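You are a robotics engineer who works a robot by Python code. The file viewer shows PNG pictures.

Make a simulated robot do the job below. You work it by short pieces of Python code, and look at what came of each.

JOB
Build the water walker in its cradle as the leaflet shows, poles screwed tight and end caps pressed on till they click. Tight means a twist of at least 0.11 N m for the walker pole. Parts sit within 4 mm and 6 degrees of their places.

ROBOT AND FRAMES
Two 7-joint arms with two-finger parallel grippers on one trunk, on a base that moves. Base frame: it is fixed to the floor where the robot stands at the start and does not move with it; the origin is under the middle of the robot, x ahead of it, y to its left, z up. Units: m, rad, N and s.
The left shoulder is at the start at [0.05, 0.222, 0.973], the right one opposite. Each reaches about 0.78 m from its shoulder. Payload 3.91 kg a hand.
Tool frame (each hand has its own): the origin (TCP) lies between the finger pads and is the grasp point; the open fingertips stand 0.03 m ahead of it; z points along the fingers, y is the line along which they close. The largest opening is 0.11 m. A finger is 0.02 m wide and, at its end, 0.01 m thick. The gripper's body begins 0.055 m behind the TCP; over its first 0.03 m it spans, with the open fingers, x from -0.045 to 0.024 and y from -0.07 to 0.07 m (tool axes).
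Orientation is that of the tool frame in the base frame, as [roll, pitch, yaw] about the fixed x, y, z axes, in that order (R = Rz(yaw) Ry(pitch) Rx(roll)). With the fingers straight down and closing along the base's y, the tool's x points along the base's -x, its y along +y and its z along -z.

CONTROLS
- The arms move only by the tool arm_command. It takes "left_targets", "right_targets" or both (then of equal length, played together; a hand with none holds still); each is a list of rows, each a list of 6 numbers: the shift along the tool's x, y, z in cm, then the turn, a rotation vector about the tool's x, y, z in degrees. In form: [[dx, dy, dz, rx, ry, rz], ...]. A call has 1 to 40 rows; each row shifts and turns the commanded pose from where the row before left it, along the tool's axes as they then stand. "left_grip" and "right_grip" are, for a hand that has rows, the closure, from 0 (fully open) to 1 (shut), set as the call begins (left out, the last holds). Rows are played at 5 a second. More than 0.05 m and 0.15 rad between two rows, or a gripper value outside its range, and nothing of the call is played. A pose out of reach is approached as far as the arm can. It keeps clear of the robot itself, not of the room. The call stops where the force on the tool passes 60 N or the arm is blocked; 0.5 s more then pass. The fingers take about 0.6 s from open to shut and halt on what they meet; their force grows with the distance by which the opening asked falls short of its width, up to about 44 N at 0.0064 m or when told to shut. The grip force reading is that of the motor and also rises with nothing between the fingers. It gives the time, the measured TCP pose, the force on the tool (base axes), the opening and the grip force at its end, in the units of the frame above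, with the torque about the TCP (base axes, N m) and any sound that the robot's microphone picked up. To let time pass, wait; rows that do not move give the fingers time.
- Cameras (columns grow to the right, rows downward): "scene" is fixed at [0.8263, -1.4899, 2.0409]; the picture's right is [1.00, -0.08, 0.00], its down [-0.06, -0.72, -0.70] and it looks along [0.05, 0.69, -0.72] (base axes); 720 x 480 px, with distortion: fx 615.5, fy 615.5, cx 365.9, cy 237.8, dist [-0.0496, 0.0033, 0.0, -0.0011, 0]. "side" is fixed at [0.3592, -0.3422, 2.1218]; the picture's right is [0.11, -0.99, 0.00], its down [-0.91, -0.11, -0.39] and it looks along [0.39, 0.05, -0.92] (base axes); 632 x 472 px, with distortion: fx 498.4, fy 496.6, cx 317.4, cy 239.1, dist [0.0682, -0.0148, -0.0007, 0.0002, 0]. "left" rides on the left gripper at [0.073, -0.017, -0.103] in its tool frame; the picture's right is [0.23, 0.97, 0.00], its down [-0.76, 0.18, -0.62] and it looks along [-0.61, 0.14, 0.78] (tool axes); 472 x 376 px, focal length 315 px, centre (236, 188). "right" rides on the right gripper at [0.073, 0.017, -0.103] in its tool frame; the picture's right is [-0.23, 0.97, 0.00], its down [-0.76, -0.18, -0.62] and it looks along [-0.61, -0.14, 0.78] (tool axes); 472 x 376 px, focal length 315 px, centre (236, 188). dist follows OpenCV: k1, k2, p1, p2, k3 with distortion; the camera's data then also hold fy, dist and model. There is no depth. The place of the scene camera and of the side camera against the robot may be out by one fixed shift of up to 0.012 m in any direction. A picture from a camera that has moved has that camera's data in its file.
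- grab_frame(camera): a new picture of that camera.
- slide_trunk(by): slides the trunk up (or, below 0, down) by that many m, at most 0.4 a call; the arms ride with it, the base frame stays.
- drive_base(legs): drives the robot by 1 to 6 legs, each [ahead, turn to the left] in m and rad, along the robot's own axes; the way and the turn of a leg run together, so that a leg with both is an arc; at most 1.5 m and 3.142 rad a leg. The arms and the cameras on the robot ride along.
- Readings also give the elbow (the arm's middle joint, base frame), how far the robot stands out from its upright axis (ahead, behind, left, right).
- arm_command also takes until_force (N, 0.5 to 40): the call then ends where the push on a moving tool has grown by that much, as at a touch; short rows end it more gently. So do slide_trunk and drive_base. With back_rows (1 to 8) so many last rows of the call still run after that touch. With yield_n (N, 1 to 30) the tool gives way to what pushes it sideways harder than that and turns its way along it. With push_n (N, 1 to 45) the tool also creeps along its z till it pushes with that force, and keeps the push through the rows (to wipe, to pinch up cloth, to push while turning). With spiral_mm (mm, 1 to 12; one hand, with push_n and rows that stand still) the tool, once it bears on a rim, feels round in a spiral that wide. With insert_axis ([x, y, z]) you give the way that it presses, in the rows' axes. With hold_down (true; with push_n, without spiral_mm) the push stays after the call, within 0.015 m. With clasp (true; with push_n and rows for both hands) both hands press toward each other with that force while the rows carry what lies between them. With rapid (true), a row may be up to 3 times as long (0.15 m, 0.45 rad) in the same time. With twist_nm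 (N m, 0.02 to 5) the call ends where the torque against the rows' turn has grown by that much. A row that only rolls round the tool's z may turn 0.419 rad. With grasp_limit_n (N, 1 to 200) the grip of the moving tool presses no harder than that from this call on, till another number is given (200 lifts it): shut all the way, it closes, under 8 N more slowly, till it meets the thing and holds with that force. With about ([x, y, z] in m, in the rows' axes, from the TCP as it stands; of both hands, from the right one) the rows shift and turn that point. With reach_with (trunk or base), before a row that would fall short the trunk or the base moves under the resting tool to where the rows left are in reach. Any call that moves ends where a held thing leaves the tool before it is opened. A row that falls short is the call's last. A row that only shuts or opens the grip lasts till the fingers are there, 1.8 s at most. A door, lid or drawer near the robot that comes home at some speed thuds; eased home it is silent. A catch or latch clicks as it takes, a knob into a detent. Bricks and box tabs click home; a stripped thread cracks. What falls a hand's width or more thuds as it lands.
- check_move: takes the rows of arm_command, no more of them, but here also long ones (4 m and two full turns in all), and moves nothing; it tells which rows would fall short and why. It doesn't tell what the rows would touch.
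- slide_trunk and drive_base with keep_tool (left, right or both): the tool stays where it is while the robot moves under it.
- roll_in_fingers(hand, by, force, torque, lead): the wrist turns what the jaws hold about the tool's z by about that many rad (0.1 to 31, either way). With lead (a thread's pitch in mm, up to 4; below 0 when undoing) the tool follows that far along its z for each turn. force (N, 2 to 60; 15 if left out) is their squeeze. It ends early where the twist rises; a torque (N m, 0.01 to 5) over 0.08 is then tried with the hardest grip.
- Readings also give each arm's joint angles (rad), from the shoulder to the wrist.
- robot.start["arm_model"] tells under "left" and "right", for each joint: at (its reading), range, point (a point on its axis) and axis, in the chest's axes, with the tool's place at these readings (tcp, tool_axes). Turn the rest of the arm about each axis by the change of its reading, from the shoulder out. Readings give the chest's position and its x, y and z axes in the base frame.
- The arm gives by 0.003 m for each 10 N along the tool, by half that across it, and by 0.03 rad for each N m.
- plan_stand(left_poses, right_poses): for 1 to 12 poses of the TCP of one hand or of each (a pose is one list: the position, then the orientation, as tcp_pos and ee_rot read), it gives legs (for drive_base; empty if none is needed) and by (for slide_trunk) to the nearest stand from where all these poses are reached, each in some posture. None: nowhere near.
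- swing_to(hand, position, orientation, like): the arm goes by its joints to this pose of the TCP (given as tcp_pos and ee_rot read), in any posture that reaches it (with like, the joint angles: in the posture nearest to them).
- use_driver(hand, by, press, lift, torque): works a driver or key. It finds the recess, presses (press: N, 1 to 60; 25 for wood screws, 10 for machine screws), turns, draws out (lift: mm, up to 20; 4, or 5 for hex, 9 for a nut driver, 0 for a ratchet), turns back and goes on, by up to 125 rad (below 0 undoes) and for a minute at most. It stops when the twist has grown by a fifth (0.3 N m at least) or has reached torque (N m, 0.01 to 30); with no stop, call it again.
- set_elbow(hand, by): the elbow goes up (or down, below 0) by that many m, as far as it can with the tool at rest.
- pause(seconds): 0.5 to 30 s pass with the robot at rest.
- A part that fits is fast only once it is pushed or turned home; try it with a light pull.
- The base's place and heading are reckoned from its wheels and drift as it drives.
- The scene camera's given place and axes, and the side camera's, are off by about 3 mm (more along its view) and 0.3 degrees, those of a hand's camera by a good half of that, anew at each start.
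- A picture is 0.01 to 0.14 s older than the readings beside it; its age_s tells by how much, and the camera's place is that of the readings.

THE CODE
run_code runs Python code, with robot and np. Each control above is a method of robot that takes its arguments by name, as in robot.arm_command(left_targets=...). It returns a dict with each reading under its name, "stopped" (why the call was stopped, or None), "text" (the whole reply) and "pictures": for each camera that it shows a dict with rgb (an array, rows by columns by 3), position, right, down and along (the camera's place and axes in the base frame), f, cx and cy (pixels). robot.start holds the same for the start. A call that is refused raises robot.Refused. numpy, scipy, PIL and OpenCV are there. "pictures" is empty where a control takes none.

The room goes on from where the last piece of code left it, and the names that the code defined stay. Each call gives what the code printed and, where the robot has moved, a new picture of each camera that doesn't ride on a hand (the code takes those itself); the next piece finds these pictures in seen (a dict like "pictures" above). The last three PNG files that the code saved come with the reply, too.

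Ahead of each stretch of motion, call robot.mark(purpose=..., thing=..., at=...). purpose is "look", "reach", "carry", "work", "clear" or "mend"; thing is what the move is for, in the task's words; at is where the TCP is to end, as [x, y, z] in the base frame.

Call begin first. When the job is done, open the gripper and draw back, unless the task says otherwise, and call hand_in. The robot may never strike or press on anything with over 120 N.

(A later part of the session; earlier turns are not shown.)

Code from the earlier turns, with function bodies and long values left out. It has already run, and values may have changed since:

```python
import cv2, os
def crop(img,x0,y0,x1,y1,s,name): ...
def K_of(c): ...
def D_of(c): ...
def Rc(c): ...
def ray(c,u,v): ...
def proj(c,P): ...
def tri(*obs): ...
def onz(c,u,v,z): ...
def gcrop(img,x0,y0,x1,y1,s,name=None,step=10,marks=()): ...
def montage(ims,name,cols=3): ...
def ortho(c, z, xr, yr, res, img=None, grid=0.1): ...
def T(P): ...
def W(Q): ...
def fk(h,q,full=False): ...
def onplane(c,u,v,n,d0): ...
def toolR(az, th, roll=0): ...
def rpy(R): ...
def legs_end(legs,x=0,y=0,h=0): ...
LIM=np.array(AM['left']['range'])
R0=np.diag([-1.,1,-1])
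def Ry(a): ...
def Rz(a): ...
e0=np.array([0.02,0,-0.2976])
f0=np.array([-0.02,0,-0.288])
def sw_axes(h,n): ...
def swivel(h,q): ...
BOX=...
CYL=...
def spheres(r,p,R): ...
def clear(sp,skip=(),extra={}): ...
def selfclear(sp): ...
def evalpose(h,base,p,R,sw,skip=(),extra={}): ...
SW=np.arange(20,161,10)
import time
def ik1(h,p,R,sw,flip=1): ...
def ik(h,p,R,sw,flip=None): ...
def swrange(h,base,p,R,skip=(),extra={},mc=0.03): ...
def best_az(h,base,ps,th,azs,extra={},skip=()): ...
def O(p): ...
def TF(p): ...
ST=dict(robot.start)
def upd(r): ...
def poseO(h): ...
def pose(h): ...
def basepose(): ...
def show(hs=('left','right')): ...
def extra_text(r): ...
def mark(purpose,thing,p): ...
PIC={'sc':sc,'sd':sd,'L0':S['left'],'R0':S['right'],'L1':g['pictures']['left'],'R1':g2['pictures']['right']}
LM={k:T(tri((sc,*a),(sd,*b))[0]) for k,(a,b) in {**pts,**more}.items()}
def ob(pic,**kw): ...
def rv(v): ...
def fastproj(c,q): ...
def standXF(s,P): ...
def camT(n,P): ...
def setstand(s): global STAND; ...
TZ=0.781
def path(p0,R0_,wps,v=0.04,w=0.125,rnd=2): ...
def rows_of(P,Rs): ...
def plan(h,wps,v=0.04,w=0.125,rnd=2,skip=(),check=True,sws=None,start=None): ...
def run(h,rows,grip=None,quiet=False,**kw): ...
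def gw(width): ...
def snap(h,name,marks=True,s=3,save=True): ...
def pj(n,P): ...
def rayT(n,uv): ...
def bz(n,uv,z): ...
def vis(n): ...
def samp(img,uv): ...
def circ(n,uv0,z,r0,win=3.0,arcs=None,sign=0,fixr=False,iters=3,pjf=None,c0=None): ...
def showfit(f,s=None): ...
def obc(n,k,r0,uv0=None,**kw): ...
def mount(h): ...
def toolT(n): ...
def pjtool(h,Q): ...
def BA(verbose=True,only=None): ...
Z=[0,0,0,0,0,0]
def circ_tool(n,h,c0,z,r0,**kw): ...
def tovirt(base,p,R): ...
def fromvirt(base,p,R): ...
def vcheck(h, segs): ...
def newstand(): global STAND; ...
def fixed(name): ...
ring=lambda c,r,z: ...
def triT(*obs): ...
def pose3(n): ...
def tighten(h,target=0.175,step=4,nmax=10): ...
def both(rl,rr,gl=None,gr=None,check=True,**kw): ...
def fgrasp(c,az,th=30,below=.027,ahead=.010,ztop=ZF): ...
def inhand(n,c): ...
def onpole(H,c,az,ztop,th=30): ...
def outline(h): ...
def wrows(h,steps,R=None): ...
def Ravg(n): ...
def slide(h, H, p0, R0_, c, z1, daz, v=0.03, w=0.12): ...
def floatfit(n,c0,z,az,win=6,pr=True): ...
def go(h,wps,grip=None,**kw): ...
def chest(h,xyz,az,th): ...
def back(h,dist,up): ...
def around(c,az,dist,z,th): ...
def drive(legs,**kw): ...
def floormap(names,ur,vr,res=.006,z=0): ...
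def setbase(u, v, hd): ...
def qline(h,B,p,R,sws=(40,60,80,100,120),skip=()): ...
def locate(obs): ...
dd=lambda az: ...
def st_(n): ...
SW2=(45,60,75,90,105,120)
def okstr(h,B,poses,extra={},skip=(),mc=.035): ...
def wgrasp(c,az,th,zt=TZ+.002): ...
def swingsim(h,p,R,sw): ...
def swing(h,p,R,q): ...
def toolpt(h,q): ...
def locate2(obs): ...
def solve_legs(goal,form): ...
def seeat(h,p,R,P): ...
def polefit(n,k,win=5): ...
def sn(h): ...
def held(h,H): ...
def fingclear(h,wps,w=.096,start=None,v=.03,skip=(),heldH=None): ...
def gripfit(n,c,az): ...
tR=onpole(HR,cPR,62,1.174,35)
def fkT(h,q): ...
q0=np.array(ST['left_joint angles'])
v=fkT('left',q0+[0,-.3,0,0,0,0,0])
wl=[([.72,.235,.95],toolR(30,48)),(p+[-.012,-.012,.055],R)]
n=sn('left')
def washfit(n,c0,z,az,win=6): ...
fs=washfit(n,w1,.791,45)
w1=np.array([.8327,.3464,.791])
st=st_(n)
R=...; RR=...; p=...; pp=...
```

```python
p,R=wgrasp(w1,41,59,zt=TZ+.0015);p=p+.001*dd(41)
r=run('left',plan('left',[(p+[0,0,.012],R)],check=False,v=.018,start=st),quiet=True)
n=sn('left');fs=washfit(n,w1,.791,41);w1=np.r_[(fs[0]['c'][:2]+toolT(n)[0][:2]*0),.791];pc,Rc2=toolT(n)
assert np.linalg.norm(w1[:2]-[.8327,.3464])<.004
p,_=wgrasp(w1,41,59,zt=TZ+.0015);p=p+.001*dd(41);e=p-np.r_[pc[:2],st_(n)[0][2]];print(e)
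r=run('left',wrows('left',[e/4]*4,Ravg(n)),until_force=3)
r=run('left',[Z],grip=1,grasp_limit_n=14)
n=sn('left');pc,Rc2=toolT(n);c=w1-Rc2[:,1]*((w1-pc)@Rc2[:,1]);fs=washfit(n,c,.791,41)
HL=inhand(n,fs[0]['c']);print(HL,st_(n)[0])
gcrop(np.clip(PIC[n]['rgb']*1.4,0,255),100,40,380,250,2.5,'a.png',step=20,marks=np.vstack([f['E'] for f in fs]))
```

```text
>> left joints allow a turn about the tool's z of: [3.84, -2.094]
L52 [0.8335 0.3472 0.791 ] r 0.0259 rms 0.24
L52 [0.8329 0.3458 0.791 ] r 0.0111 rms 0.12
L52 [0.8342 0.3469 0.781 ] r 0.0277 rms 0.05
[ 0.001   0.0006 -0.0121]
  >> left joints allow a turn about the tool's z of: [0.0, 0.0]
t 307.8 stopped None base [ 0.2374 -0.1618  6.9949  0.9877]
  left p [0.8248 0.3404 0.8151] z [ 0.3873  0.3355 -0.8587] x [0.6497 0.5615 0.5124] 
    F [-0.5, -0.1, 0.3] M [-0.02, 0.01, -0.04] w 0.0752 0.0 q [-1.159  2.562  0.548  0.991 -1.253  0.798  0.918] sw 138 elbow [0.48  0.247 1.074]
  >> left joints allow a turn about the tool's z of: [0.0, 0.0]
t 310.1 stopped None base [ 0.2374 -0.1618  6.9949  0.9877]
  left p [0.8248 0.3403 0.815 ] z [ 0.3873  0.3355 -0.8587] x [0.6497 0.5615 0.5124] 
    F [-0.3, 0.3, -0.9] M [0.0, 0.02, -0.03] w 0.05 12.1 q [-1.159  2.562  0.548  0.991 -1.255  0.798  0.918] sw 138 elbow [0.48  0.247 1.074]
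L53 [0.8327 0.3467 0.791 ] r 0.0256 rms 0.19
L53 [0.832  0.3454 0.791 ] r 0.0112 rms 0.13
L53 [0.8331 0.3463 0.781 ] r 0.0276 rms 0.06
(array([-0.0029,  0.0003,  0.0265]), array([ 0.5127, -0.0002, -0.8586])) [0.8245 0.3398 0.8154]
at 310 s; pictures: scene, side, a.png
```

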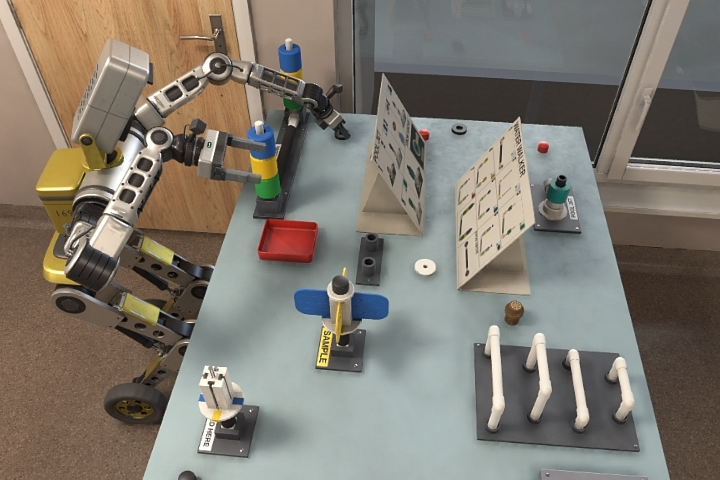

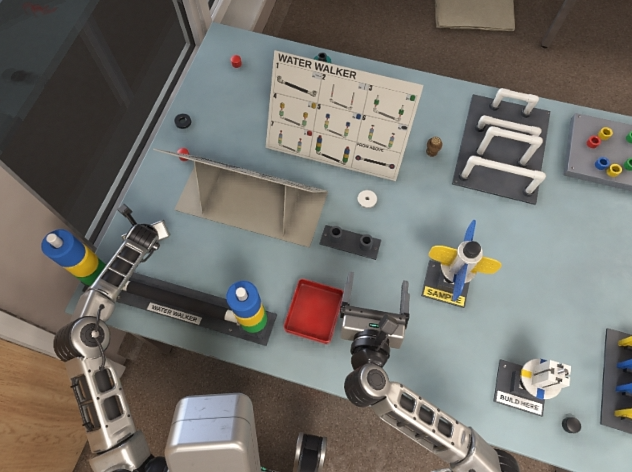

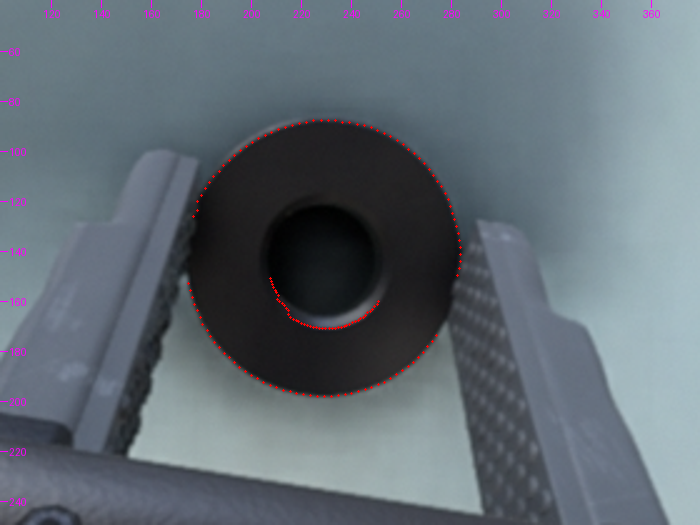

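```python
nW=n;pl,Rl=st_(n)
tL=onpole(HL,[.665,.411],35,1.116,59)
mark('carry','black washer',tL[0]-[0,0,.044])
wl=[(pl+[-.015,-.015,.06],Rl),([.73,.295,1.12],Rl),(tL[0]+[.015,-.03,.006],tL[1]),tL]
r=go('left',wl,start=(pl,Rl),v=.03,sws=[90,120,140])
n=sn('left')
def wash_held(n,H,az):
    pc,Rc2=toolT(n);t=pc+Rc2@H[0]
    fo=circ(n,None,t[2],.0256,c0=t[:2],arcs=[(az-60,az+60),(az+120,az+240)],win=4);fp=circ(n,None,1.0905,.0106,c0=LM['PL' if n[0]=='L' else 'PR'][:2],sign=-1,win=3)
    print('pred',t,'washer',fo['c'],fo['r'],fo['rms'],'pole',fp['c'],fp['r'],fp['rms']);return fo,fp
fs=wash_held(n,HL,35)
a_sc=fixed('scene')
montage([gcrop(np.clip(PIC[n]['rgb']*1.3,0,255),130,50,330,230,3,step=20,marks=np.vstack([f['E'] for f in fs])),gcrop(a_sc,255,5,320,70,8)],'a.png',2)
```

```text
sw 90 arm 0.050 GL @0 | grip 0.043 GL @8 | self 0.102 mg 0.30 @13 Dmax 0.534 qend [-0.52  2.21  0.97  1.03 -1.46  1.63  0.43] unreach []
  sw 120 arm 0.054 GL @0 | grip 0.043 GL @8 | self 0.089 mg 0.07 @13 Dmax 0.534 qend [-0.29  2.42  0.34  1.03 -1.    1.38  0.34] unreach []
  sw 140 arm 0.062 GL @0 | grip 0.043 GL @8 | self 0.076 mg -0.10 @12 Dmax 0.534 qend [-0.26  2.58  0.01  1.03 -0.67  1.25  0.22] unreach []
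  n 18 check: every row is in reach
  >> left joints allow a turn about the tool's z of: [3.316, -2.618]
t 314.1 stopped None base [ 0.2379 -0.1615  6.9949  0.9892]
  left p [0.6584 0.4076 1.1416] z [ 0.4194  0.2974 -0.8577] x [0.7022 0.4925 0.5141] 
    F [-0.9, -0.4, 0.4] M [0.03, -0.02, 0.0] w 0.05 12.4 q [-0.454  2.262  0.796  1.012 -1.354  1.564  0.408] sw 98 elbow [0.331 0.296 1.163]
pred [0.6668 0.414  1.1183] washer [0.6665 0.4143 1.1183] 0.02579165349556478 0.08017465188659978 pole [0.6634 0.4109 1.0905] 0.010706246238720189 0.1599241190975405
at 314 s; pictures: scene, side, a.png
```

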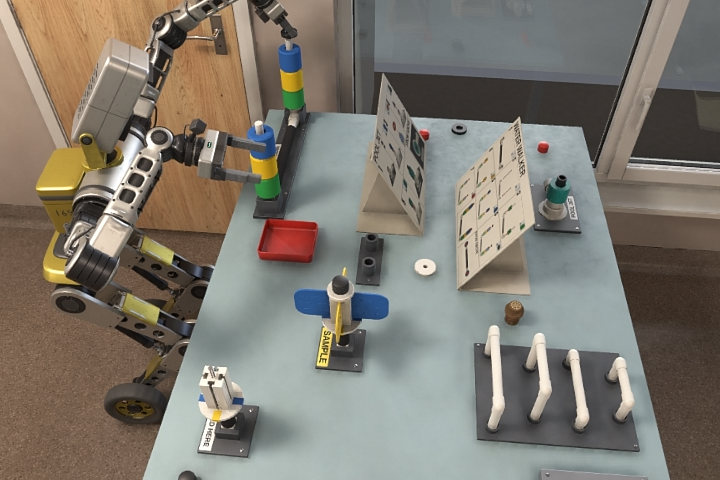

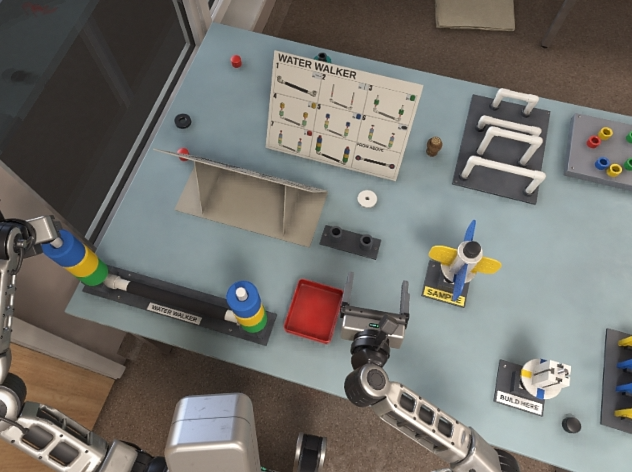

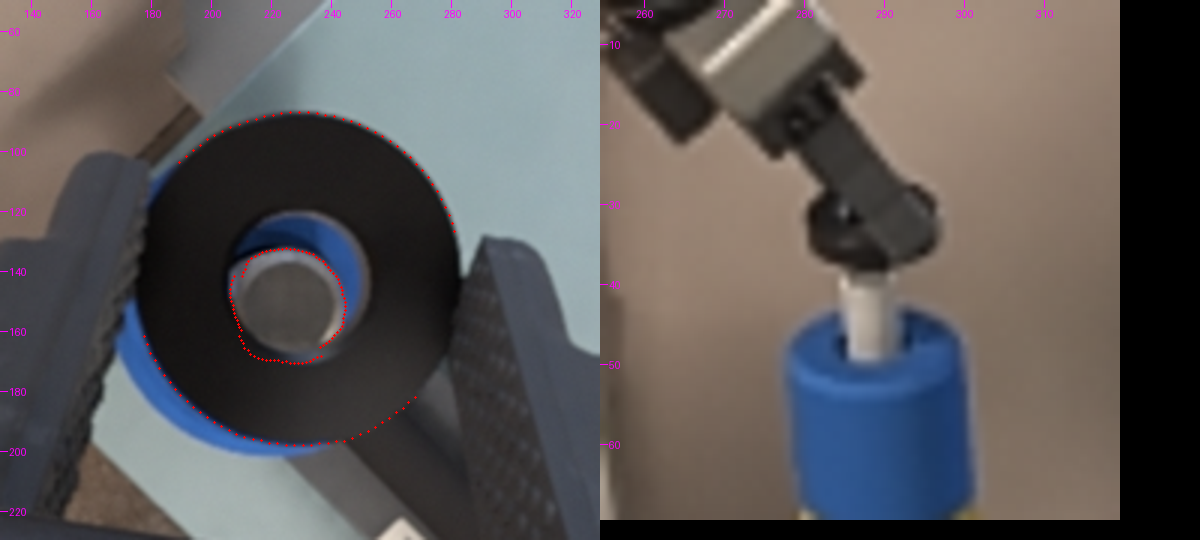

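```python
e=fs[1]['c'][:2]-fs[0]['c'][:2]
r=run('left',wrows('left',[[e[0]/2,e[1]/2,-.005]]*2,Ravg(n)),quiet=True)
n=sn('left');fs=wash_held(n,HL,35);e=fs[1]['c'][:2]-fs[0]['c'][:2];print(e)
im1=gcrop(np.clip(PIC[n]['rgb']*1.3,0,255),130,50,330,230,2.5,step=20,marks=np.vstack([f['E'] for f in fs]))
assert np.linalg.norm(e)<.0025
zt=fs[0]['c'][2];dz=(zt-.002-1.068)/9
r=run('left',wrows('left',[[.8*e[0],.8*e[1],-.002]]+[[0,0,-dz]]*9,Ravg(n)),until_force=3)
n=sn('left');fs=wash_held(n,HL,35)
montage([im1,gcrop(np.clip(PIC[n]['rgb']*1.3,0,255),130,50,330,230,2.5,step=20),gcrop(fixed('scene'),255,5,320,70,7)],'a.png',3)
```

```text
>> left joints allow a turn about the tool's z of: [3.316, -2.618]
pred [0.6635 0.4096 1.1068] washer [0.6632 0.4097 1.1068] 0.02579244028950824 0.09426652402268616 pole [0.6644 0.4096 1.0905] 0.011665337903185496 0.23919347313071454
[ 0.0011 -0.0001]
  >> left joints allow a turn about the tool's z of: [3.491, -2.443]
  >> stopped in row 10 (left hand): the force on the tool changed by as much as was asked; the commanded pose now lies on the row's line, as far along as the tool got
t 317.5 stopped stopped in row 10 (left hand): the force on the tool changed by as much as was asked; the commanded pose now lies on the row's line, as far along as the tool got base [ 0.2378 -0.1615  7.0007  0.9891]
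  left p [0.6541 0.4035 1.0971] z [ 0.4187  0.2999 -0.8572] x [0.7013 0.4929 0.515 ] 
    F [0.7, 2.0, 0.6] M [0.07, -0.04, 0.02] w 0.05 12.6 q [-0.408  2.152  0.74   1.23  -1.407  1.496  0.52 ] sw 97 elbow [0.31  0.315 1.143]
pred [0.6633 0.4085 1.0732] washer [0.663  0.4083 1.0732] 0.025699911804369695 0.09198832427469747 pole [0.664  0.4101 1.0905] 0.009837834619863012 0.22952241026110118
at 318 s; pictures: scene, side, a.png
```

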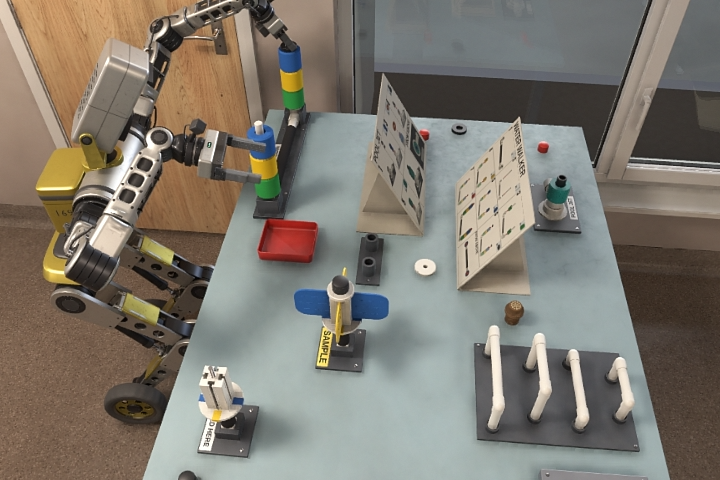

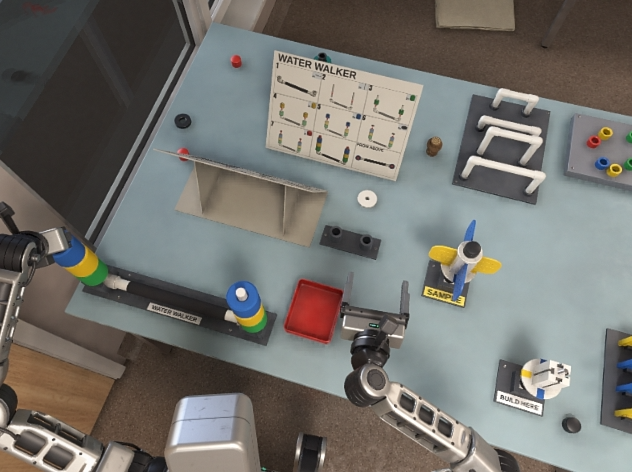

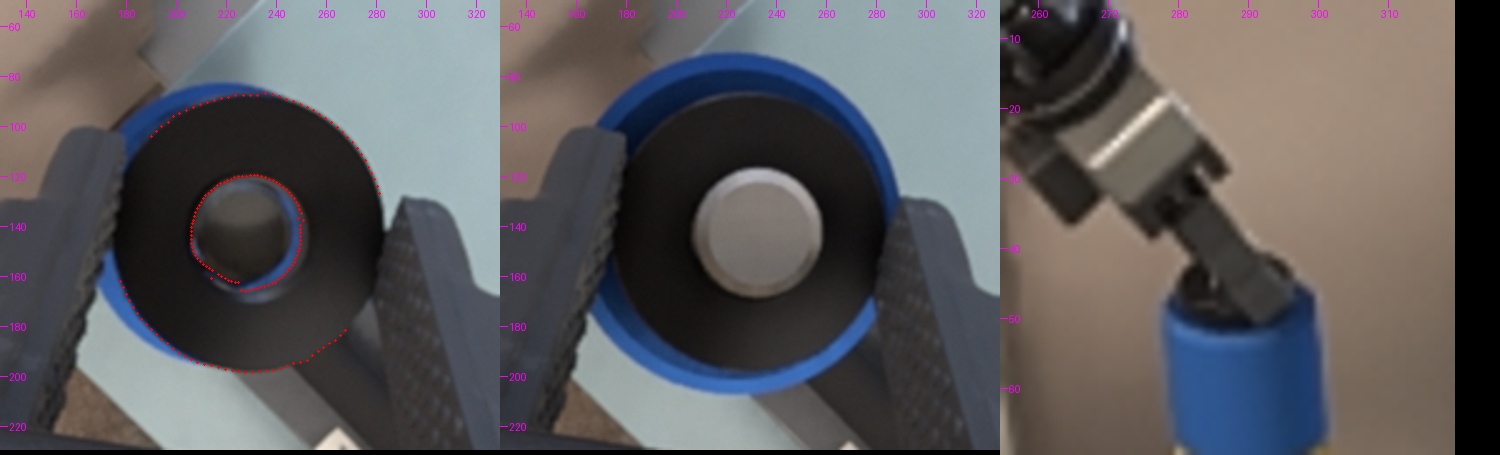

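```python
def fkq(h,q):
    s=1 if h=='left' else -1
    def Rx(a): c,s_=np.cos(a),np.sin(a);return np.array([[1,0,0],[0,c,-s_],[0,s_,c]])
    Sh=np.array([.05,s*.2222,0]);A1=Ry(-q[0]);A2=A1@Rx(s*q[1]);A3=A2@Rz(s*q[2]);A4=A3@Ry(-q[3]);A5=A4@Rz(s*q[4]);A6=A5@Ry(-q[5]);A7=A6@Rz(s*q[6])
    E=Sh+A3@e0;Wr=E+A4@f0;R=A7@R0;p=Wr+.19*R[:,2]
    ax=np.array([[0,-1,0],s*A1[:,0],s*A2[:,2],-A3[:,1],s*A4[:,2],-A5[:,1],s*A6[:,2]]);pt=np.array([Sh,Sh,Sh,E,Wr,Wr,Wr])
    return p,R,np.vstack([np.cross(ax,p-pt).T,ax.T]),E,Wr
def sim(h,q,P,Rs,B=None,sub=4,Wt=np.ones(7),skip=()):
    B=B or basepose();Rb=Rz(np.radians(B[2]));o=np.array([B[0],B[1],B[3]]);q=np.array(q,float);out=[];err=0
    for i in range(1,len(P)):
        for k in range(1,sub+1):
            pt=Rb.T@(P[i-1]+(P[i]-P[i-1])*k/sub-o);Rt=Rb.T@Rs[i-1]@rv(cv2.Rodrigues(Rs[i-1].T@Rs[i])[0].ravel()*k/sub)
            for it in range(2):
                p,R,J,E,Wr=fkq(h,q);e=np.r_[pt-p,cv2.Rodrigues(Rt@R.T)[0].ravel()];w=Wt.copy()
                for _ in range(3):
                    dq=w*(J.T@np.linalg.solve((J*w)@J.T+1e-5*np.eye(6),e));bad=((q+dq<LIM[:,0]-.02)&(dq<0))|((q+dq>LIM[:,1]+.02)&(dq>0))
                    if not bad.any(): break
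                    w[bad]=0
                q=q+dq*min(1,.3/(abs(dq).max()+1e-9))
        err=max(err,np.linalg.norm(e[:3]));out.append(q.copy())
    return np.array(out),err
b=basepose()
def test(h,q,wps,obs,v=.03):
    P,Rs=path(*fkT(h,q),wps,v,.125,2);Q,e=sim(h,q,P,Rs);print(Q[-1].round(2),'obs',obs,'err %.3f'%e)
pw,Rw=wgrasp([.8335,.349],45,62)
test('left',[-.773,1.367,1.372,2.412,-1.951,1.344,1.047],[([.72,.235,.95],toolR(30,48)),(pw+[-.012,-.012,.055],Rw)],[-1.171,2.473,.894,.979,-1.475,1.105,.956])
test('left',[-1.159,2.562,.548,.991,-1.255,.798,.918],wl,[-.454,2.262,.796,1.012,-1.354,1.564,.408])
test('right',[1.885,1.894,-1.967,2.03,-1.803,.571,.133],[([.714,-.573,.914],toolR(12,35)),([.71,-.30,1.15],toolR(45,35)),(tR[0]+[0,-.06,.005],tR[1]),tR],[2.231,.389,-1.442,1.595,-1.299,1.012,.45])
test('right',[2.119,.466,-1.613,1.873,-1.564,.787,.663],[([.622,-.114,1.055],toolR(62,35)),([.66,-.25,1.15],toolR(30,25)),chest('right',[.46,-.2,.2],0,15)],[2.477,.939,-1.653,2.053,-1.983,1.328,1.173])
```

```text
[-1.17  2.47  0.9   0.99 -1.48  1.11  0.96] obs [-1.171, 2.473, 0.894, 0.979, -1.475, 1.105, 0.956] err 0.001
[-0.35  2.32  0.55  1.04 -1.19  1.47  0.39] obs [-0.454, 2.262, 0.796, 1.012, -1.354, 1.564, 0.408] err 0.000
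[ 2.23  0.39 -1.45  1.6  -1.29  1.    0.45] obs [2.231, 0.389, -1.442, 1.595, -1.299, 1.012, 0.45] err 0.000
[ 2.48  0.93 -1.66  2.05 -1.98  1.33  1.18] obs [2.477, 0.939, -1.653, 2.053, -1.983, 1.328, 1.173] err 0.000
at 318 s; pictures: none, as the robot has not moved
```

```python
def armclear(h,Q,B=None,skip=(),w=.07,i0=0):
    B=B or basepose();Rb=Rz(np.radians(B[2]));o=np.array([B[0],B[1],B[3]]);ba=(9,'',0);bg=(9,'',0);bs=9
    FP=np.array([[x,s*(w/2+y),.03,0] for x in(-.01,.01) for s in(-1,1) for y in(0,.011)])
    for i,q in enumerate(Q):
        if i<i0: continue
        p,R,J,E,Wr=fkq(h,q);a,g=spheres(dict(S=np.array([.05,.2222*(1 if h=='left' else -1),0]),E=E,W=Wr),p,R);g=np.vstack([g,np.c_[p+FP[:,:3]@R.T,FP[:,3]]])
        bs=min(bs,selfclear(np.vstack([a[3:],g])))
        for x in(a,g): x[:,:3]=x[:,:3]@Rb.T+o
        ba=min(ba,(*clear(a,skip),i));bg=min(bg,(*clear(g,skip),i))
    return (round(float(ba[0]),3),*ba[1:]),(round(float(bg[0]),3),*bg[1:]),round(float(bs),3)
q0=np.array(ST['left_joint angles']);pl,Rl=st_(n);tl=chest('left',[.46,.2,.2],0,15)
w0=(pl+[-.012,-.009,.05],Rl)
rng=np.random.default_rng(0);found=[];t0=time.time()
while time.time()-t0<40:
    v=(np.array([rng.uniform(.45,.62),rng.uniform(.12,.36),rng.uniform(.88,1.1)]),toolR(*(ang_:=(rng.uniform(-20,45),rng.uniform(5,55)))))
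    P,Rs=path(pl,Rl,[w0,([.585,.345,1.125],toolR(28,50)),v,tl],.04,.13,2);Q,e=sim('left',q0,P,Rs,sub=2)
    if Q[-1][1]<1.4 and e<.003:
        c=armclear('left',Q,i0=4);found.append((len(P),round(abs(np.diff(Q,axis=0)).max(),2),v[0].round(3).tolist(),np.round(ang_).tolist(),c,Q[-1].round(2),Q[:,1].min().round(2)))
found.sort(key=lambda t:(t[0]+8*t[1]));print(len(found))
for f in found[:8]:print(f)
```

```text
5
(22, np.float64(0.34), [0.598, 0.306, 0.883], [13.0, 8.0], ((0.113, 'handle', 5), (0.032, 'GL', 7), 0.058), array([ 1.59,  0.58, -0.54,  2.05, -2.45,  1.92,  0.74]), np.float64(0.58))
(23, np.float64(0.33), [0.597, 0.251, 0.891], [-6.0, 5.0], ((0.114, 'handle', 6), (0.039, 'GL', 5), 0.058), array([ 1.59,  0.58, -0.54,  2.05, -2.45,  1.92,  0.74]), np.float64(0.58))
(23, np.float64(0.34), [0.561, 0.313, 0.903], [2.0, 6.0], ((0.113, 'handle', 5), (0.042, 'GL', 5), 0.058), array([ 1.61,  0.61, -0.57,  2.05, -2.43,  1.9 ,  0.77]), np.float64(0.49))
(23, np.float64(0.36), [0.619, 0.33, 0.898], [5.0, 8.0], ((0.114, 'handle', 5), (0.004, 'GL', 9), 0.058), array([ 1.62,  0.61, -0.57,  2.05, -2.42,  1.9 ,  0.77]), np.float64(0.61))
(24, np.float64(0.33), [0.549, 0.286, 0.88], [-8.0, 5.0], ((0.113, 'handle', 5), (0.045, 'GL', 5), 0.058), array([ 1.6 ,  0.59, -0.54,  2.05, -2.45,  1.92,  0.75]), np.float64(0.38))
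at 318 s; pictures: none, as the robot has not moved
```

```python
CYL['WL']=(*LM['PL'][:2],.026,1.072)
wl=[w0,([.58,.34,1.125],toolR(28,50)),([.56,.30,.895],toolR(2,6)),tl]
P,Rs=path(pl,Rl,wl,.04,.13,2);Q,e=sim('left',q0,P,Rs);print(Q[-1],armclear('left',Q,i0=3),armclear('left',Q[:4],skip=['GL']))
mark('clear','black washer',tl[0])
r=run('left',[Z],grip=gw(.07),quiet=True)
n=sn('left')
r=run('left',rows_of(P,Rs))
montage([gcrop(np.clip(PIC[n]['rgb']*1.3,0,255),130,50,330,230,2.5,step=20),gcrop(fixed('scene'),255,20,320,120,5)],'a.png',2)
```

```text
[ 1.5916  0.5795 -0.5367  2.0534 -2.455   1.9253  0.7411] ((0.113, 'handle', 5), (0.049, 'GL', 5), 0.058) ((0.148, 'handle', 3), (0.01, 'WL', 0), 0.121)
  >> left joints allow a turn about the tool's z of: [3.491, -2.443]
  >> left hand out of reach, approached as far as the arm can: row 15 (row 15: joint 4 at its end (1 is at the shoulder); short by 0.02 m and 0.017 rad)
  >> left joints allow a turn about the tool's z of: [4.014, -3.665]
t 321.5 stopped None base [ 0.2377 -0.1615  7.0007  0.9889]
  left p [0.5964 0.2361 0.9884] z [ 0.9862  0.0579 -0.155 ] x [0.1544 0.0153 0.9879] 
    F [0.4, 0.2, -0.7] M [-0.02, 0.01, -0.02] w 0.0701 0.1 q [ 0.061  0.702  0.613  2.513 -2.295  1.258  0.257] sw 30 elbow [0.265 0.268 0.77 ]
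at 322 s; pictures: scene, side, a.png
```

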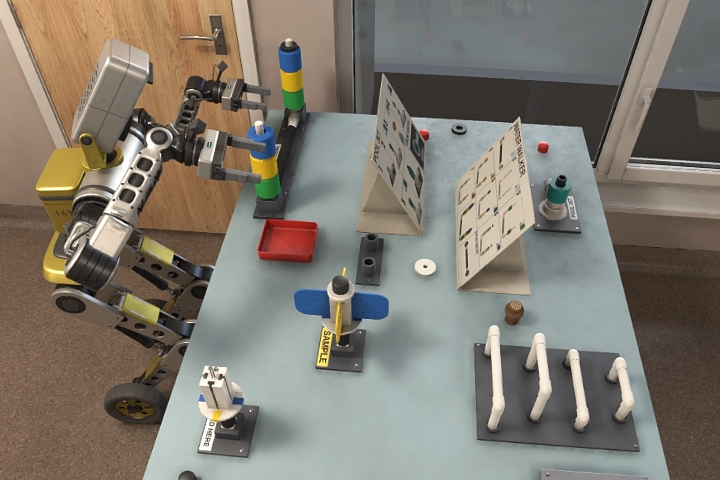

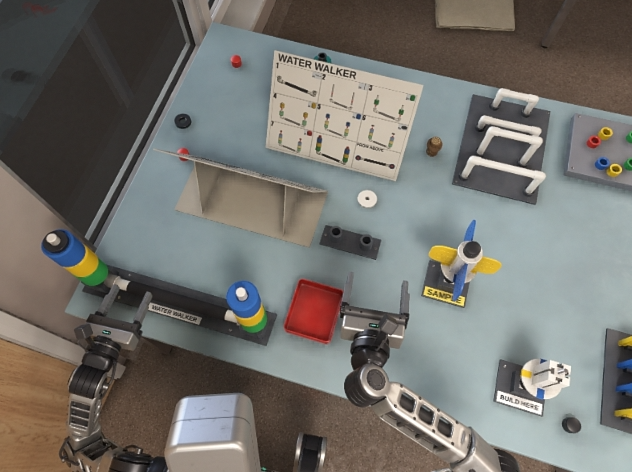

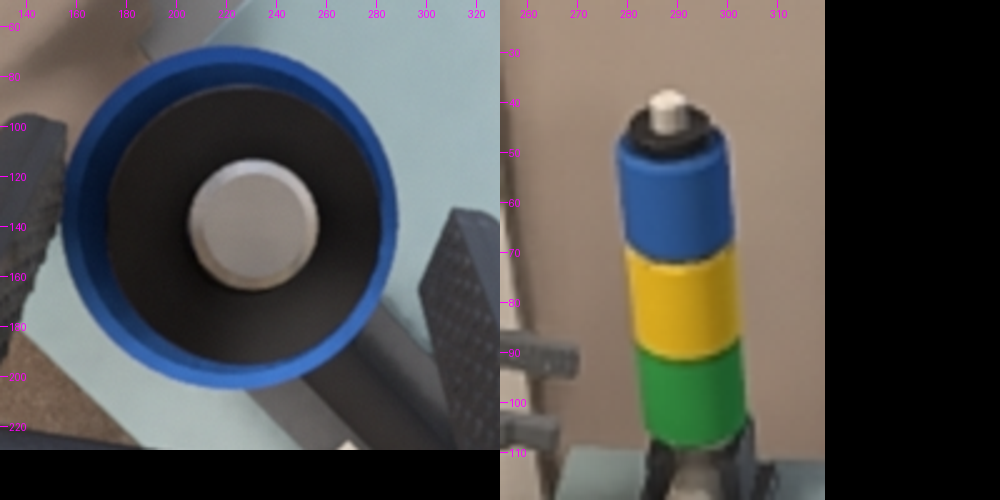

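```python
import time
show()
print(BOX); print(CYL); print(LM)
```

```text
t 321.5 stopped None base [ 0.2377 -0.1615  7.0007  0.9889]
  left p [0.5964 0.2361 0.9884] z [ 0.9862  0.0579 -0.155 ] x [0.1544 0.0153 0.9879] 
    F [0.4, 0.2, -0.7] M [-0.02, 0.01, -0.02] w 0.0701 0.1 q [ 0.061  0.702  0.613  2.513 -2.295  1.258  0.257] sw 30 elbow [0.265 0.268 0.77 ]
  right p [ 0.7184 -0.3052  1.19  ] z [ 0.9594  0.1167 -0.2569] x [0.255  0.0314 0.9664] 
    F [0.4, -0.2, 0.3] M [0.05, 0.0, 0.01] w 0.0962 0.1 q [ 2.475  0.939 -1.653  2.054 -1.984  1.328  1.176] sw 97 elbow [ 0.462 -0.585  1.137]
{'table': ([0.563, -2.0, 0.746], [1.65, 0.476, 0.781]), 'wall': ([-2, 0.6, 0], [0.87, 1, 3]), 'frame': ([0.44, 0.58, 0], [0.52, 1, 3]), 'handle': ([0.24, 0.535, 0.98], [0.4, 1, 1.06]), 'win': ([0.87, 0.68, 0], [4, 1, 3]), 'winh': ([1.85, 0.62, 0.7], [1.95, 1, 0.9]), 'cradle': ([0.645, -0.07, 0.781], [0.688, 0.455, 0.833]), 'finu': ([0.83, -0.505, 0.91], [1.045, -0.49, 0.995]), 'finv': ([0.93, -0.59, 0.91], [0.948, -0.405, 0.995]), 'hurd': ([1.25, -0.71, 0.781], [1.6, -0.45, 0.912]), 'PJ0': ([0.93, -0.1, 0.781], [1.115, 0.32, 0.8320000000000001]), 'WW0': ([1.21, -0.285, 0.781], [1.39, 0.133, 0.8310000000000001]), 'PJ1': ([0.96, -0.1, 0.8260000000000001], [1.091, 0.32, 0.877]), 'WW1': ([1.2349999999999999, -0.285, 0.8250000000000001], [1.37, 0.133, 0.875]), 'PJ2': ([0.96, -0.1, 0.871], [1.067, 0.32, 0.922]), 'WW2': ([1.26, -0.285, 0.869], [1.37, 0.133, 0.919]), 'PJ3': ([0.96, -0.1, 0.916], [1.043, 0.32, 0.9670000000000001]), 'WW3': ([1.285, -0.285, 0.913], [1.37, 0.133, 0.9630000000000001]), 'PJ4': ([0.96, -0.1, 0.9610000000000001], [1.019, 0.32, 1.012]), 'WW4': ([1.31, -0.285, 0.9570000000000001], [1.37, 0.133, 1.0070000000000001]), 'PJ5': ([0.96, -0.1, 1.006], [0.995, 0.32, 1.057]),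 'WW5': ([1.335, -0.285, 1.0010000000000001], [1.37, 0.133, 1.0510000000000002]), 'crL': ([0.632, 0.375, 0.781], [0.7, 0.45, 0.851]), 'crR': ([0.632, -0.065, 0.781], [0.7, 0.008, 0.851])}
{'sample': (0.9385, -0.498, 0.049, 1.04), 'jet': (1.4935, 0.034, 0.045, 0.923), 'PL': (0.6648, 0.4108, 0.011, 1.09), 'PR': (0.6666, -0.0292, 0.011, 1.09), 'bcol': (0.722, -0.73, 0.036, 1.03), 'bdisc': (0.722, -0.73, 0.049, 0.92), 'GL': (np.float64(0.665), np.float64(0.411), 0.035, 1.062), 'GR': (np.float64(0.6666), np.float64(-0.0292), 0.035, 1.062), 'WL': (np.float64(0.665), np.float64(0.411), 0.026, 1.072)}
{'sockL': array([0.6648, 0.4118, 0.85  ]), 'sockR': array([ 0.6665, -0.0293,  0.8501]), 'pole1': array([ 0.9779, -0.1631,  1.049 ]), 'pole2': array([ 0.9786, -0.2532,  1.0491]), 'blue1': array([0.7947, 0.0703, 0.8455]), 'blue2': array([ 0.7256, -0.5755,  0.8455]), 'green1': array([ 0.7455, -0.424 ,  0.8454]), 'green2': array([ 0.8415, -0.6702,  0.8454]), 'yel1': array([1.2426, 0.3179, 0.8455]), 'wash1': array([0.8339, 0.3499, 0.7884]), 'cap2': array([1.5023, 0.3371, 0.801 ]), 'white': array([ 1.1293, -0.2204,  0.7869]), 'PJtopL': array([0.9683, 0.3186, 1.0558]), 'PJtopR': array([ 0.9691, -0.1276,  1.0732]), 'WWtopL': array([1.3651, 0.1334, 1.0398]), 'WWtopR': array([ 1.3676, -0.2873,  1.0378]), 'WWbotR': array([ 1.2159, -0.2884,  0.7812]), 'WWbotL': array([1.2117, 0.1322, 0.7939]), 'PJbaseR': array([ 0.9294, -0.0998,  0.7806]), 'pjnoz': array([1.4992, 0.0341, 0.9153]), 'sample': array([ 0.938 , -0.4933,  1.0419]), 'build': array([ 0.7189, -0.7264,  1.0316]), 'cap1': array([1.1117, 0.365 , 0.8011]), 'wash2': array([1.2265, 0.4173, 0.7884]), 'tNL': array([ 0.6704, -0.1021,  0.8259]), 'tFL': array([ 0.8203, -0.0986,  0.8229]), 'tFR': array([ 0.8214, -0.2284,  0.8232]), 'tNR': array([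 0.6711, -0.2268,  0.8208]), 'finY': array([ 0.9307, -0.4057,  0.9791]), 'finB': array([ 1.0393, -0.492 ,  0.9931]), 'cNL': array([0.5571, 0.4764, 0.7806]), 'cFL': array([1.6527, 0.4767, 0.7803]), 'cNR': array([ 0.5624, -1.2146,  0.7807]), 'sampNL': array([ 0.8785, -0.4401,  0.7823]), 'sampFL': array([ 0.9886, -0.4398,  0.7823]), 'PL': array([0.665 , 0.411 , 1.0905]), 'green1b': array([ 0.6706, -0.4416,  0.8463]), 'PR': array([ 0.6666, -0.0292,  1.0905]), 'yel2': array([ 1.5005, -0.1505,  0.846 ]), 'doorR': array([0.4977, 0.5693, 0.    ])}
at 322 s; pictures: none, as the robot has not moved
```

```python
print(LIM); print(SW,SW2)
sc=fixed('scene');sd=fixed('side')
gcrop(sc,0,0,720,480,2,'sc.png',step=40);gcrop(sd,0,0,632,472,2,'sd.png',step=40)
print(ST['stands out'])
```

```text
[[-1.1519  2.9671]
 [-0.4014  2.5656]
 [-2.5656  2.5656]
 [ 0.0349  2.5133]
 [-2.8623  2.8623]
 [-2.0071  2.0071]
 [-3.002   3.002 ]]
[ 20  30  40  50  60  70  80  90 100 110 120 130 140 150 160] (45, 60, 75, 90, 105, 120)
[0.491, 0.293, 0.493, 0.512]
at 322 s; pictures: sc.png, sd.png
```

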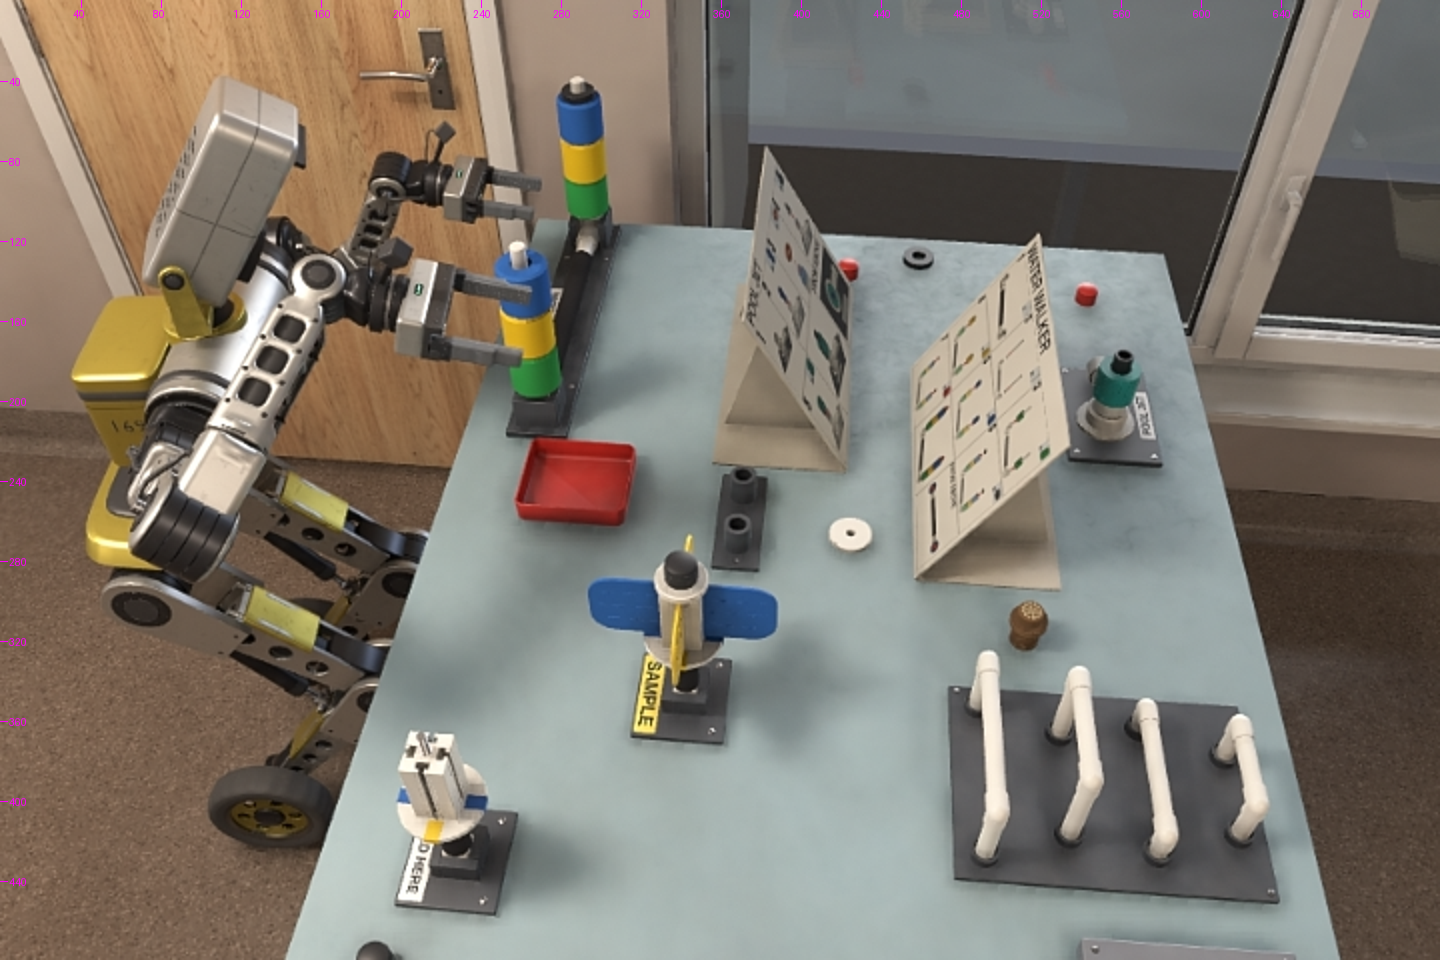

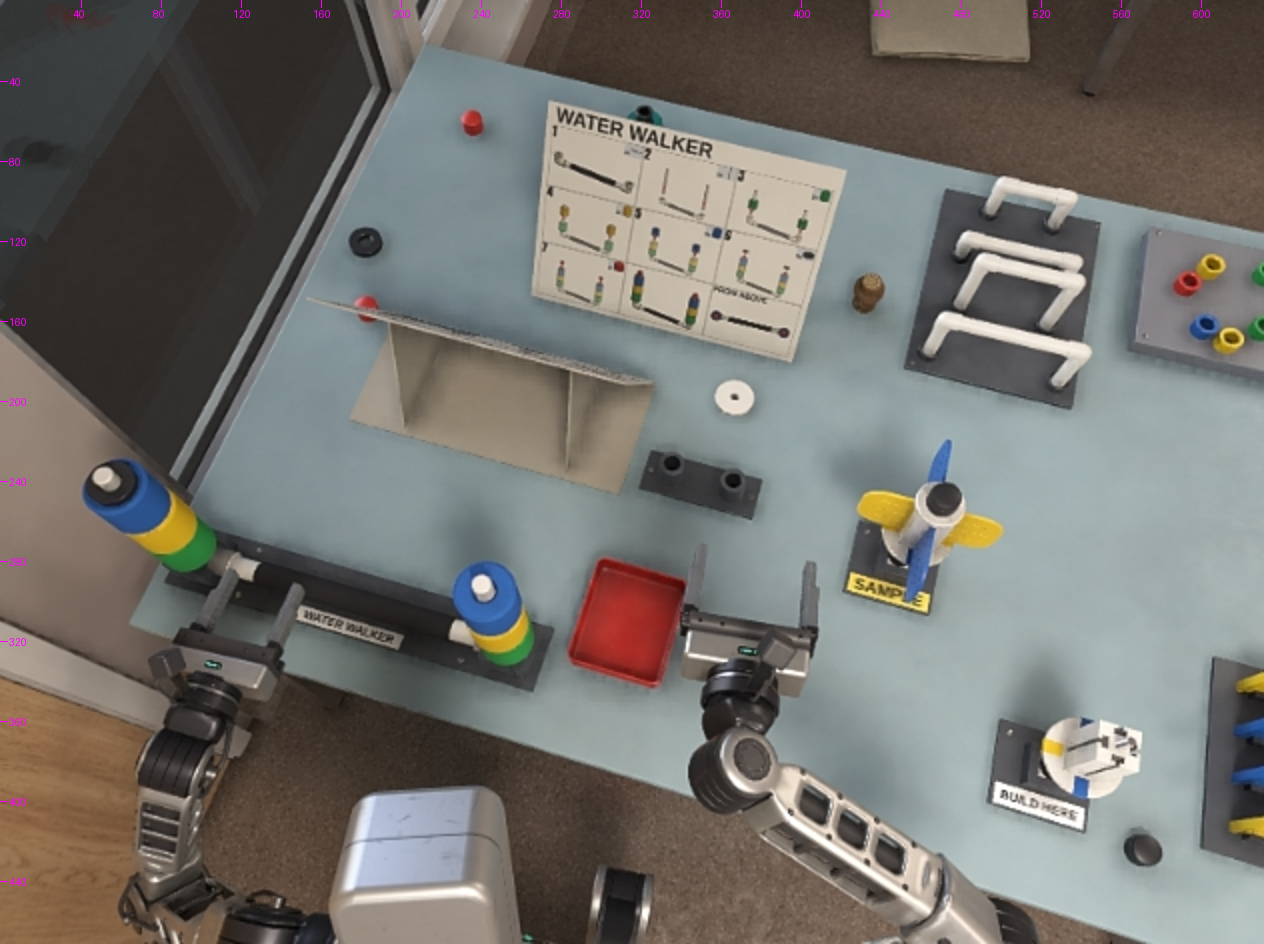

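```python
qL=np.array(ST['left_joint angles']);qR=np.array(ST['right_joint angles'])
for xyz,az,th in [([.46,.2,.2],0,15),([.48,.25,.2],0,30),([.46,.25,.18],0,45),([.44,.25,.16],-10,60),([.40,.22,.16],-20,75)]:
    tl=chest('left',xyz,az,th)
    wps=[(np.array([.645,.225,1.07]),toolR(3,9+(th-9)*.35)),tl]
    P,Rs=path(*pose('left'),wps);Q,err=sim('left',qL,P,Rs)
    p,R,J,E,Wr=fkq('left',Q[-1])
    print(xyz,az,th,'err %.4f'%err,Q[-1].round(2),'q4max %.2f'%Q[:,3].max(),armclear('left',Q),'E',E.round(3),'r %.3f'%np.hypot(*E[:2]),'sw %.0f'%swivel('left',Q[-1]))
    print('   ',robot.check_move(left_targets=rows_of(P,Rs))['text'])
```

```text
[0.46, 0.2, 0.2] 0 15 err 0.0005 [ 1.6   0.59 -0.54  2.05 -2.45  1.92  0.75] q4max 2.49 ((0.14, 'GL', 7), (0.098, 'GL', 0), 0.058) E [0.303 0.378 0.024] r 0.485 sw 49
    every row is in reach
[0.48, 0.25, 0.2] 0 30 err 0.0007 [ 1.69  0.65 -0.54  1.79 -2.24  1.98  0.62] q4max 2.49 ((0.143, 'GL', 7), (0.098, 'GL', 0), 0.099) E [0.29  0.393 0.046] r 0.489 sw 42
    every row is in reach
[0.46, 0.25, 0.18] 0 45 err 0.0013 [ 1.88  0.74 -0.8   1.69 -1.9   2.02  0.74] q4max 2.49 ((0.142, 'handle', 3), (0.098, 'GL', 0), 0.104) E [0.265 0.412 0.083] r 0.490 sw 54
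    every row is in reach
[0.44, 0.25, 0.16] -10 60 err 0.0014 [ 2.02  0.8  -1.01  1.57 -1.56  2.02  0.63] q4max 2.49 ((0.137, 'handle', 3), (0.098, 'GL', 0), 0.107) E [0.244 0.423 0.105] r 0.488 sw 62
    every row is in reach
[0.4, 0.22, 0.16] -20 75 err 0.0013 [ 2.3   0.75 -1.39  1.48 -1.16  2.02  0.55] q4max 2.49 ((0.135, 'handle', 3), (0.089, 'GR', 11), 0.099) E [0.22  0.411 0.156] r 0.466 sw 81
    every row is in reach
at 322 s; pictures: scene, side
```

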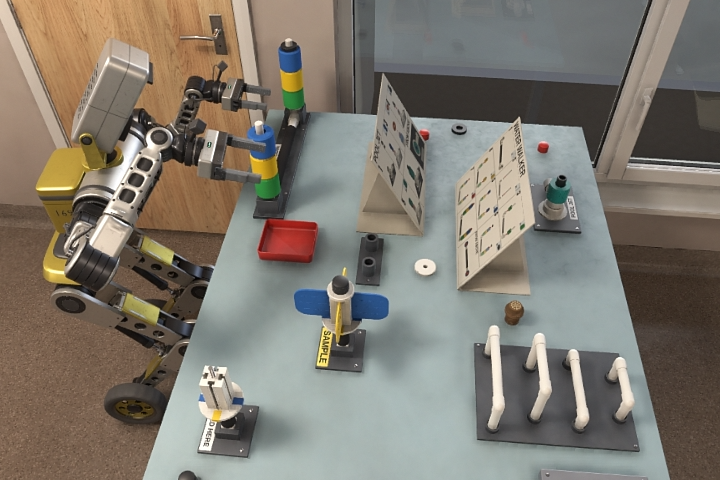

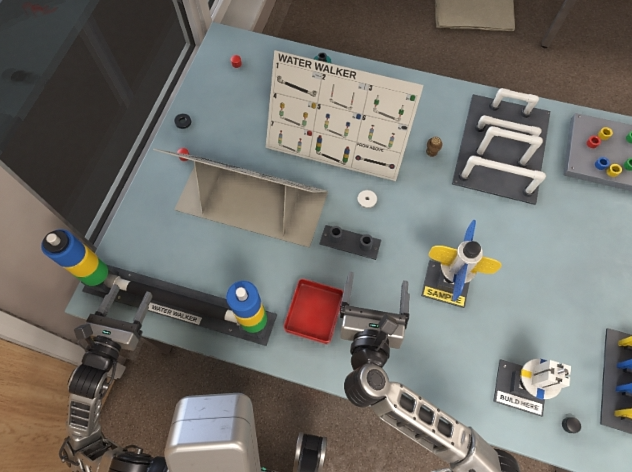

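```python
tl=chest('left',[.46,.2,.2],0,15)
mark('clear','washer',tl[0])
r=go('left',[(np.array([.645,.225,1.07]),toolR(3,11)),tl])
def sweep(legs,B0=None,qs=None,n=14,skip=()):
    B=list(B0 or basepose());qs=qs or {h:np.array(ST[h+'_joint angles']) for h in('left','right')}
    x,y,hd=B[0],B[1],np.radians(B[2])
    for d,t in legs:
        best=(9,)
        for k in np.linspace(0,1,n):
            xx,yy,hh=legs_end([[d*k,np.radians(t)*k]],x,y,hd)
            for h in qs:
                a,g,_=armclear(h,[qs[h]],[xx,yy,np.degrees(hh),B[3]],skip)
                best=min(best,(a[0],a[1],h,'arm',round(k,2)),(g[0],g[1],h,'grip',round(k,2)))
        x,y,hd=xx,yy,hh;print([d,t],'->',np.round([x,y,np.degrees(hd)],3),best)
for L in ([[-.3,-50],[.3,-47]],[[-.3,-35],[.3,-62]],[[-.33,-30],[.33,-67]]):
    sweep(L);print()
```

```text
sw 5 arm 0.049 table @5 | grip 0.104 PR @8 | self 0.045 mg -0.14 @9 Dmax 0.337 qend [ 1.4  -0.03 -0.06  2.05 -0.02 -2.15 -3.09] unreach []
  sw 30 arm 0.109 table @6 | grip 0.104 PR @8 | self 0.058 mg -0.06 @9 Dmax 0.337 qend [ 1.47  0.33 -0.31  2.05 -2.72  2.07  0.48] unreach []
  sw 55 arm 0.130 handle @4 | grip 0.104 PR @8 | self 0.058 mg 0.00 @0 Dmax 0.337 qend [ 1.66  0.66 -0.64  2.05 -2.37  1.86  0.82] unreach []
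  n 9 check: every row is in reach
  >> left joints allow a turn about the tool's z of: [4.189, -2.269]
t 323.8 stopped None base [ 0.2378 -0.1619  7.0007  0.9893]
  left p [0.6698 0.0914 1.1887] z [ 0.959   0.1135 -0.2598] x [0.2584 0.0266 0.9657] 
    F [0.3, 0.2, 0.4] M [-0.02, -0.02, -0.03] w 0.0701 0.0 q [ 1.731  0.73  -0.747  2.059 -2.3    1.791  0.89 ] sw 61 elbow [0.46  0.276 1.042]
[-0.3, -50] -> [ -0.039  -0.072 -42.999] (0.079, 'PR', 'left', 'grip', np.float64(0.23))
[0.3, -47] -> [  0.078  -0.34  -89.999] (0.086, 'GR', 'left', 'arm', np.float64(0.23))

[-0.3, -35] -> [ -0.053  -0.108 -27.999] (0.079, 'PR', 'left', 'grip', np.float64(0.23))
[0.3, -62] -> [  0.095  -0.353 -89.999] (0.073, 'GR', 'left', 'arm', np.float64(0.31))

[-0.33, -30] -> [ -0.085  -0.116 -22.999] (0.081, 'PR', 'left', 'grip', np.float64(0.23))
[0.33, -67] -> [  0.087  -0.376 -89.999] (0.092, 'GR', 'left', 'arm', np.float64(0.38))
at 324 s; pictures: scene, side
```

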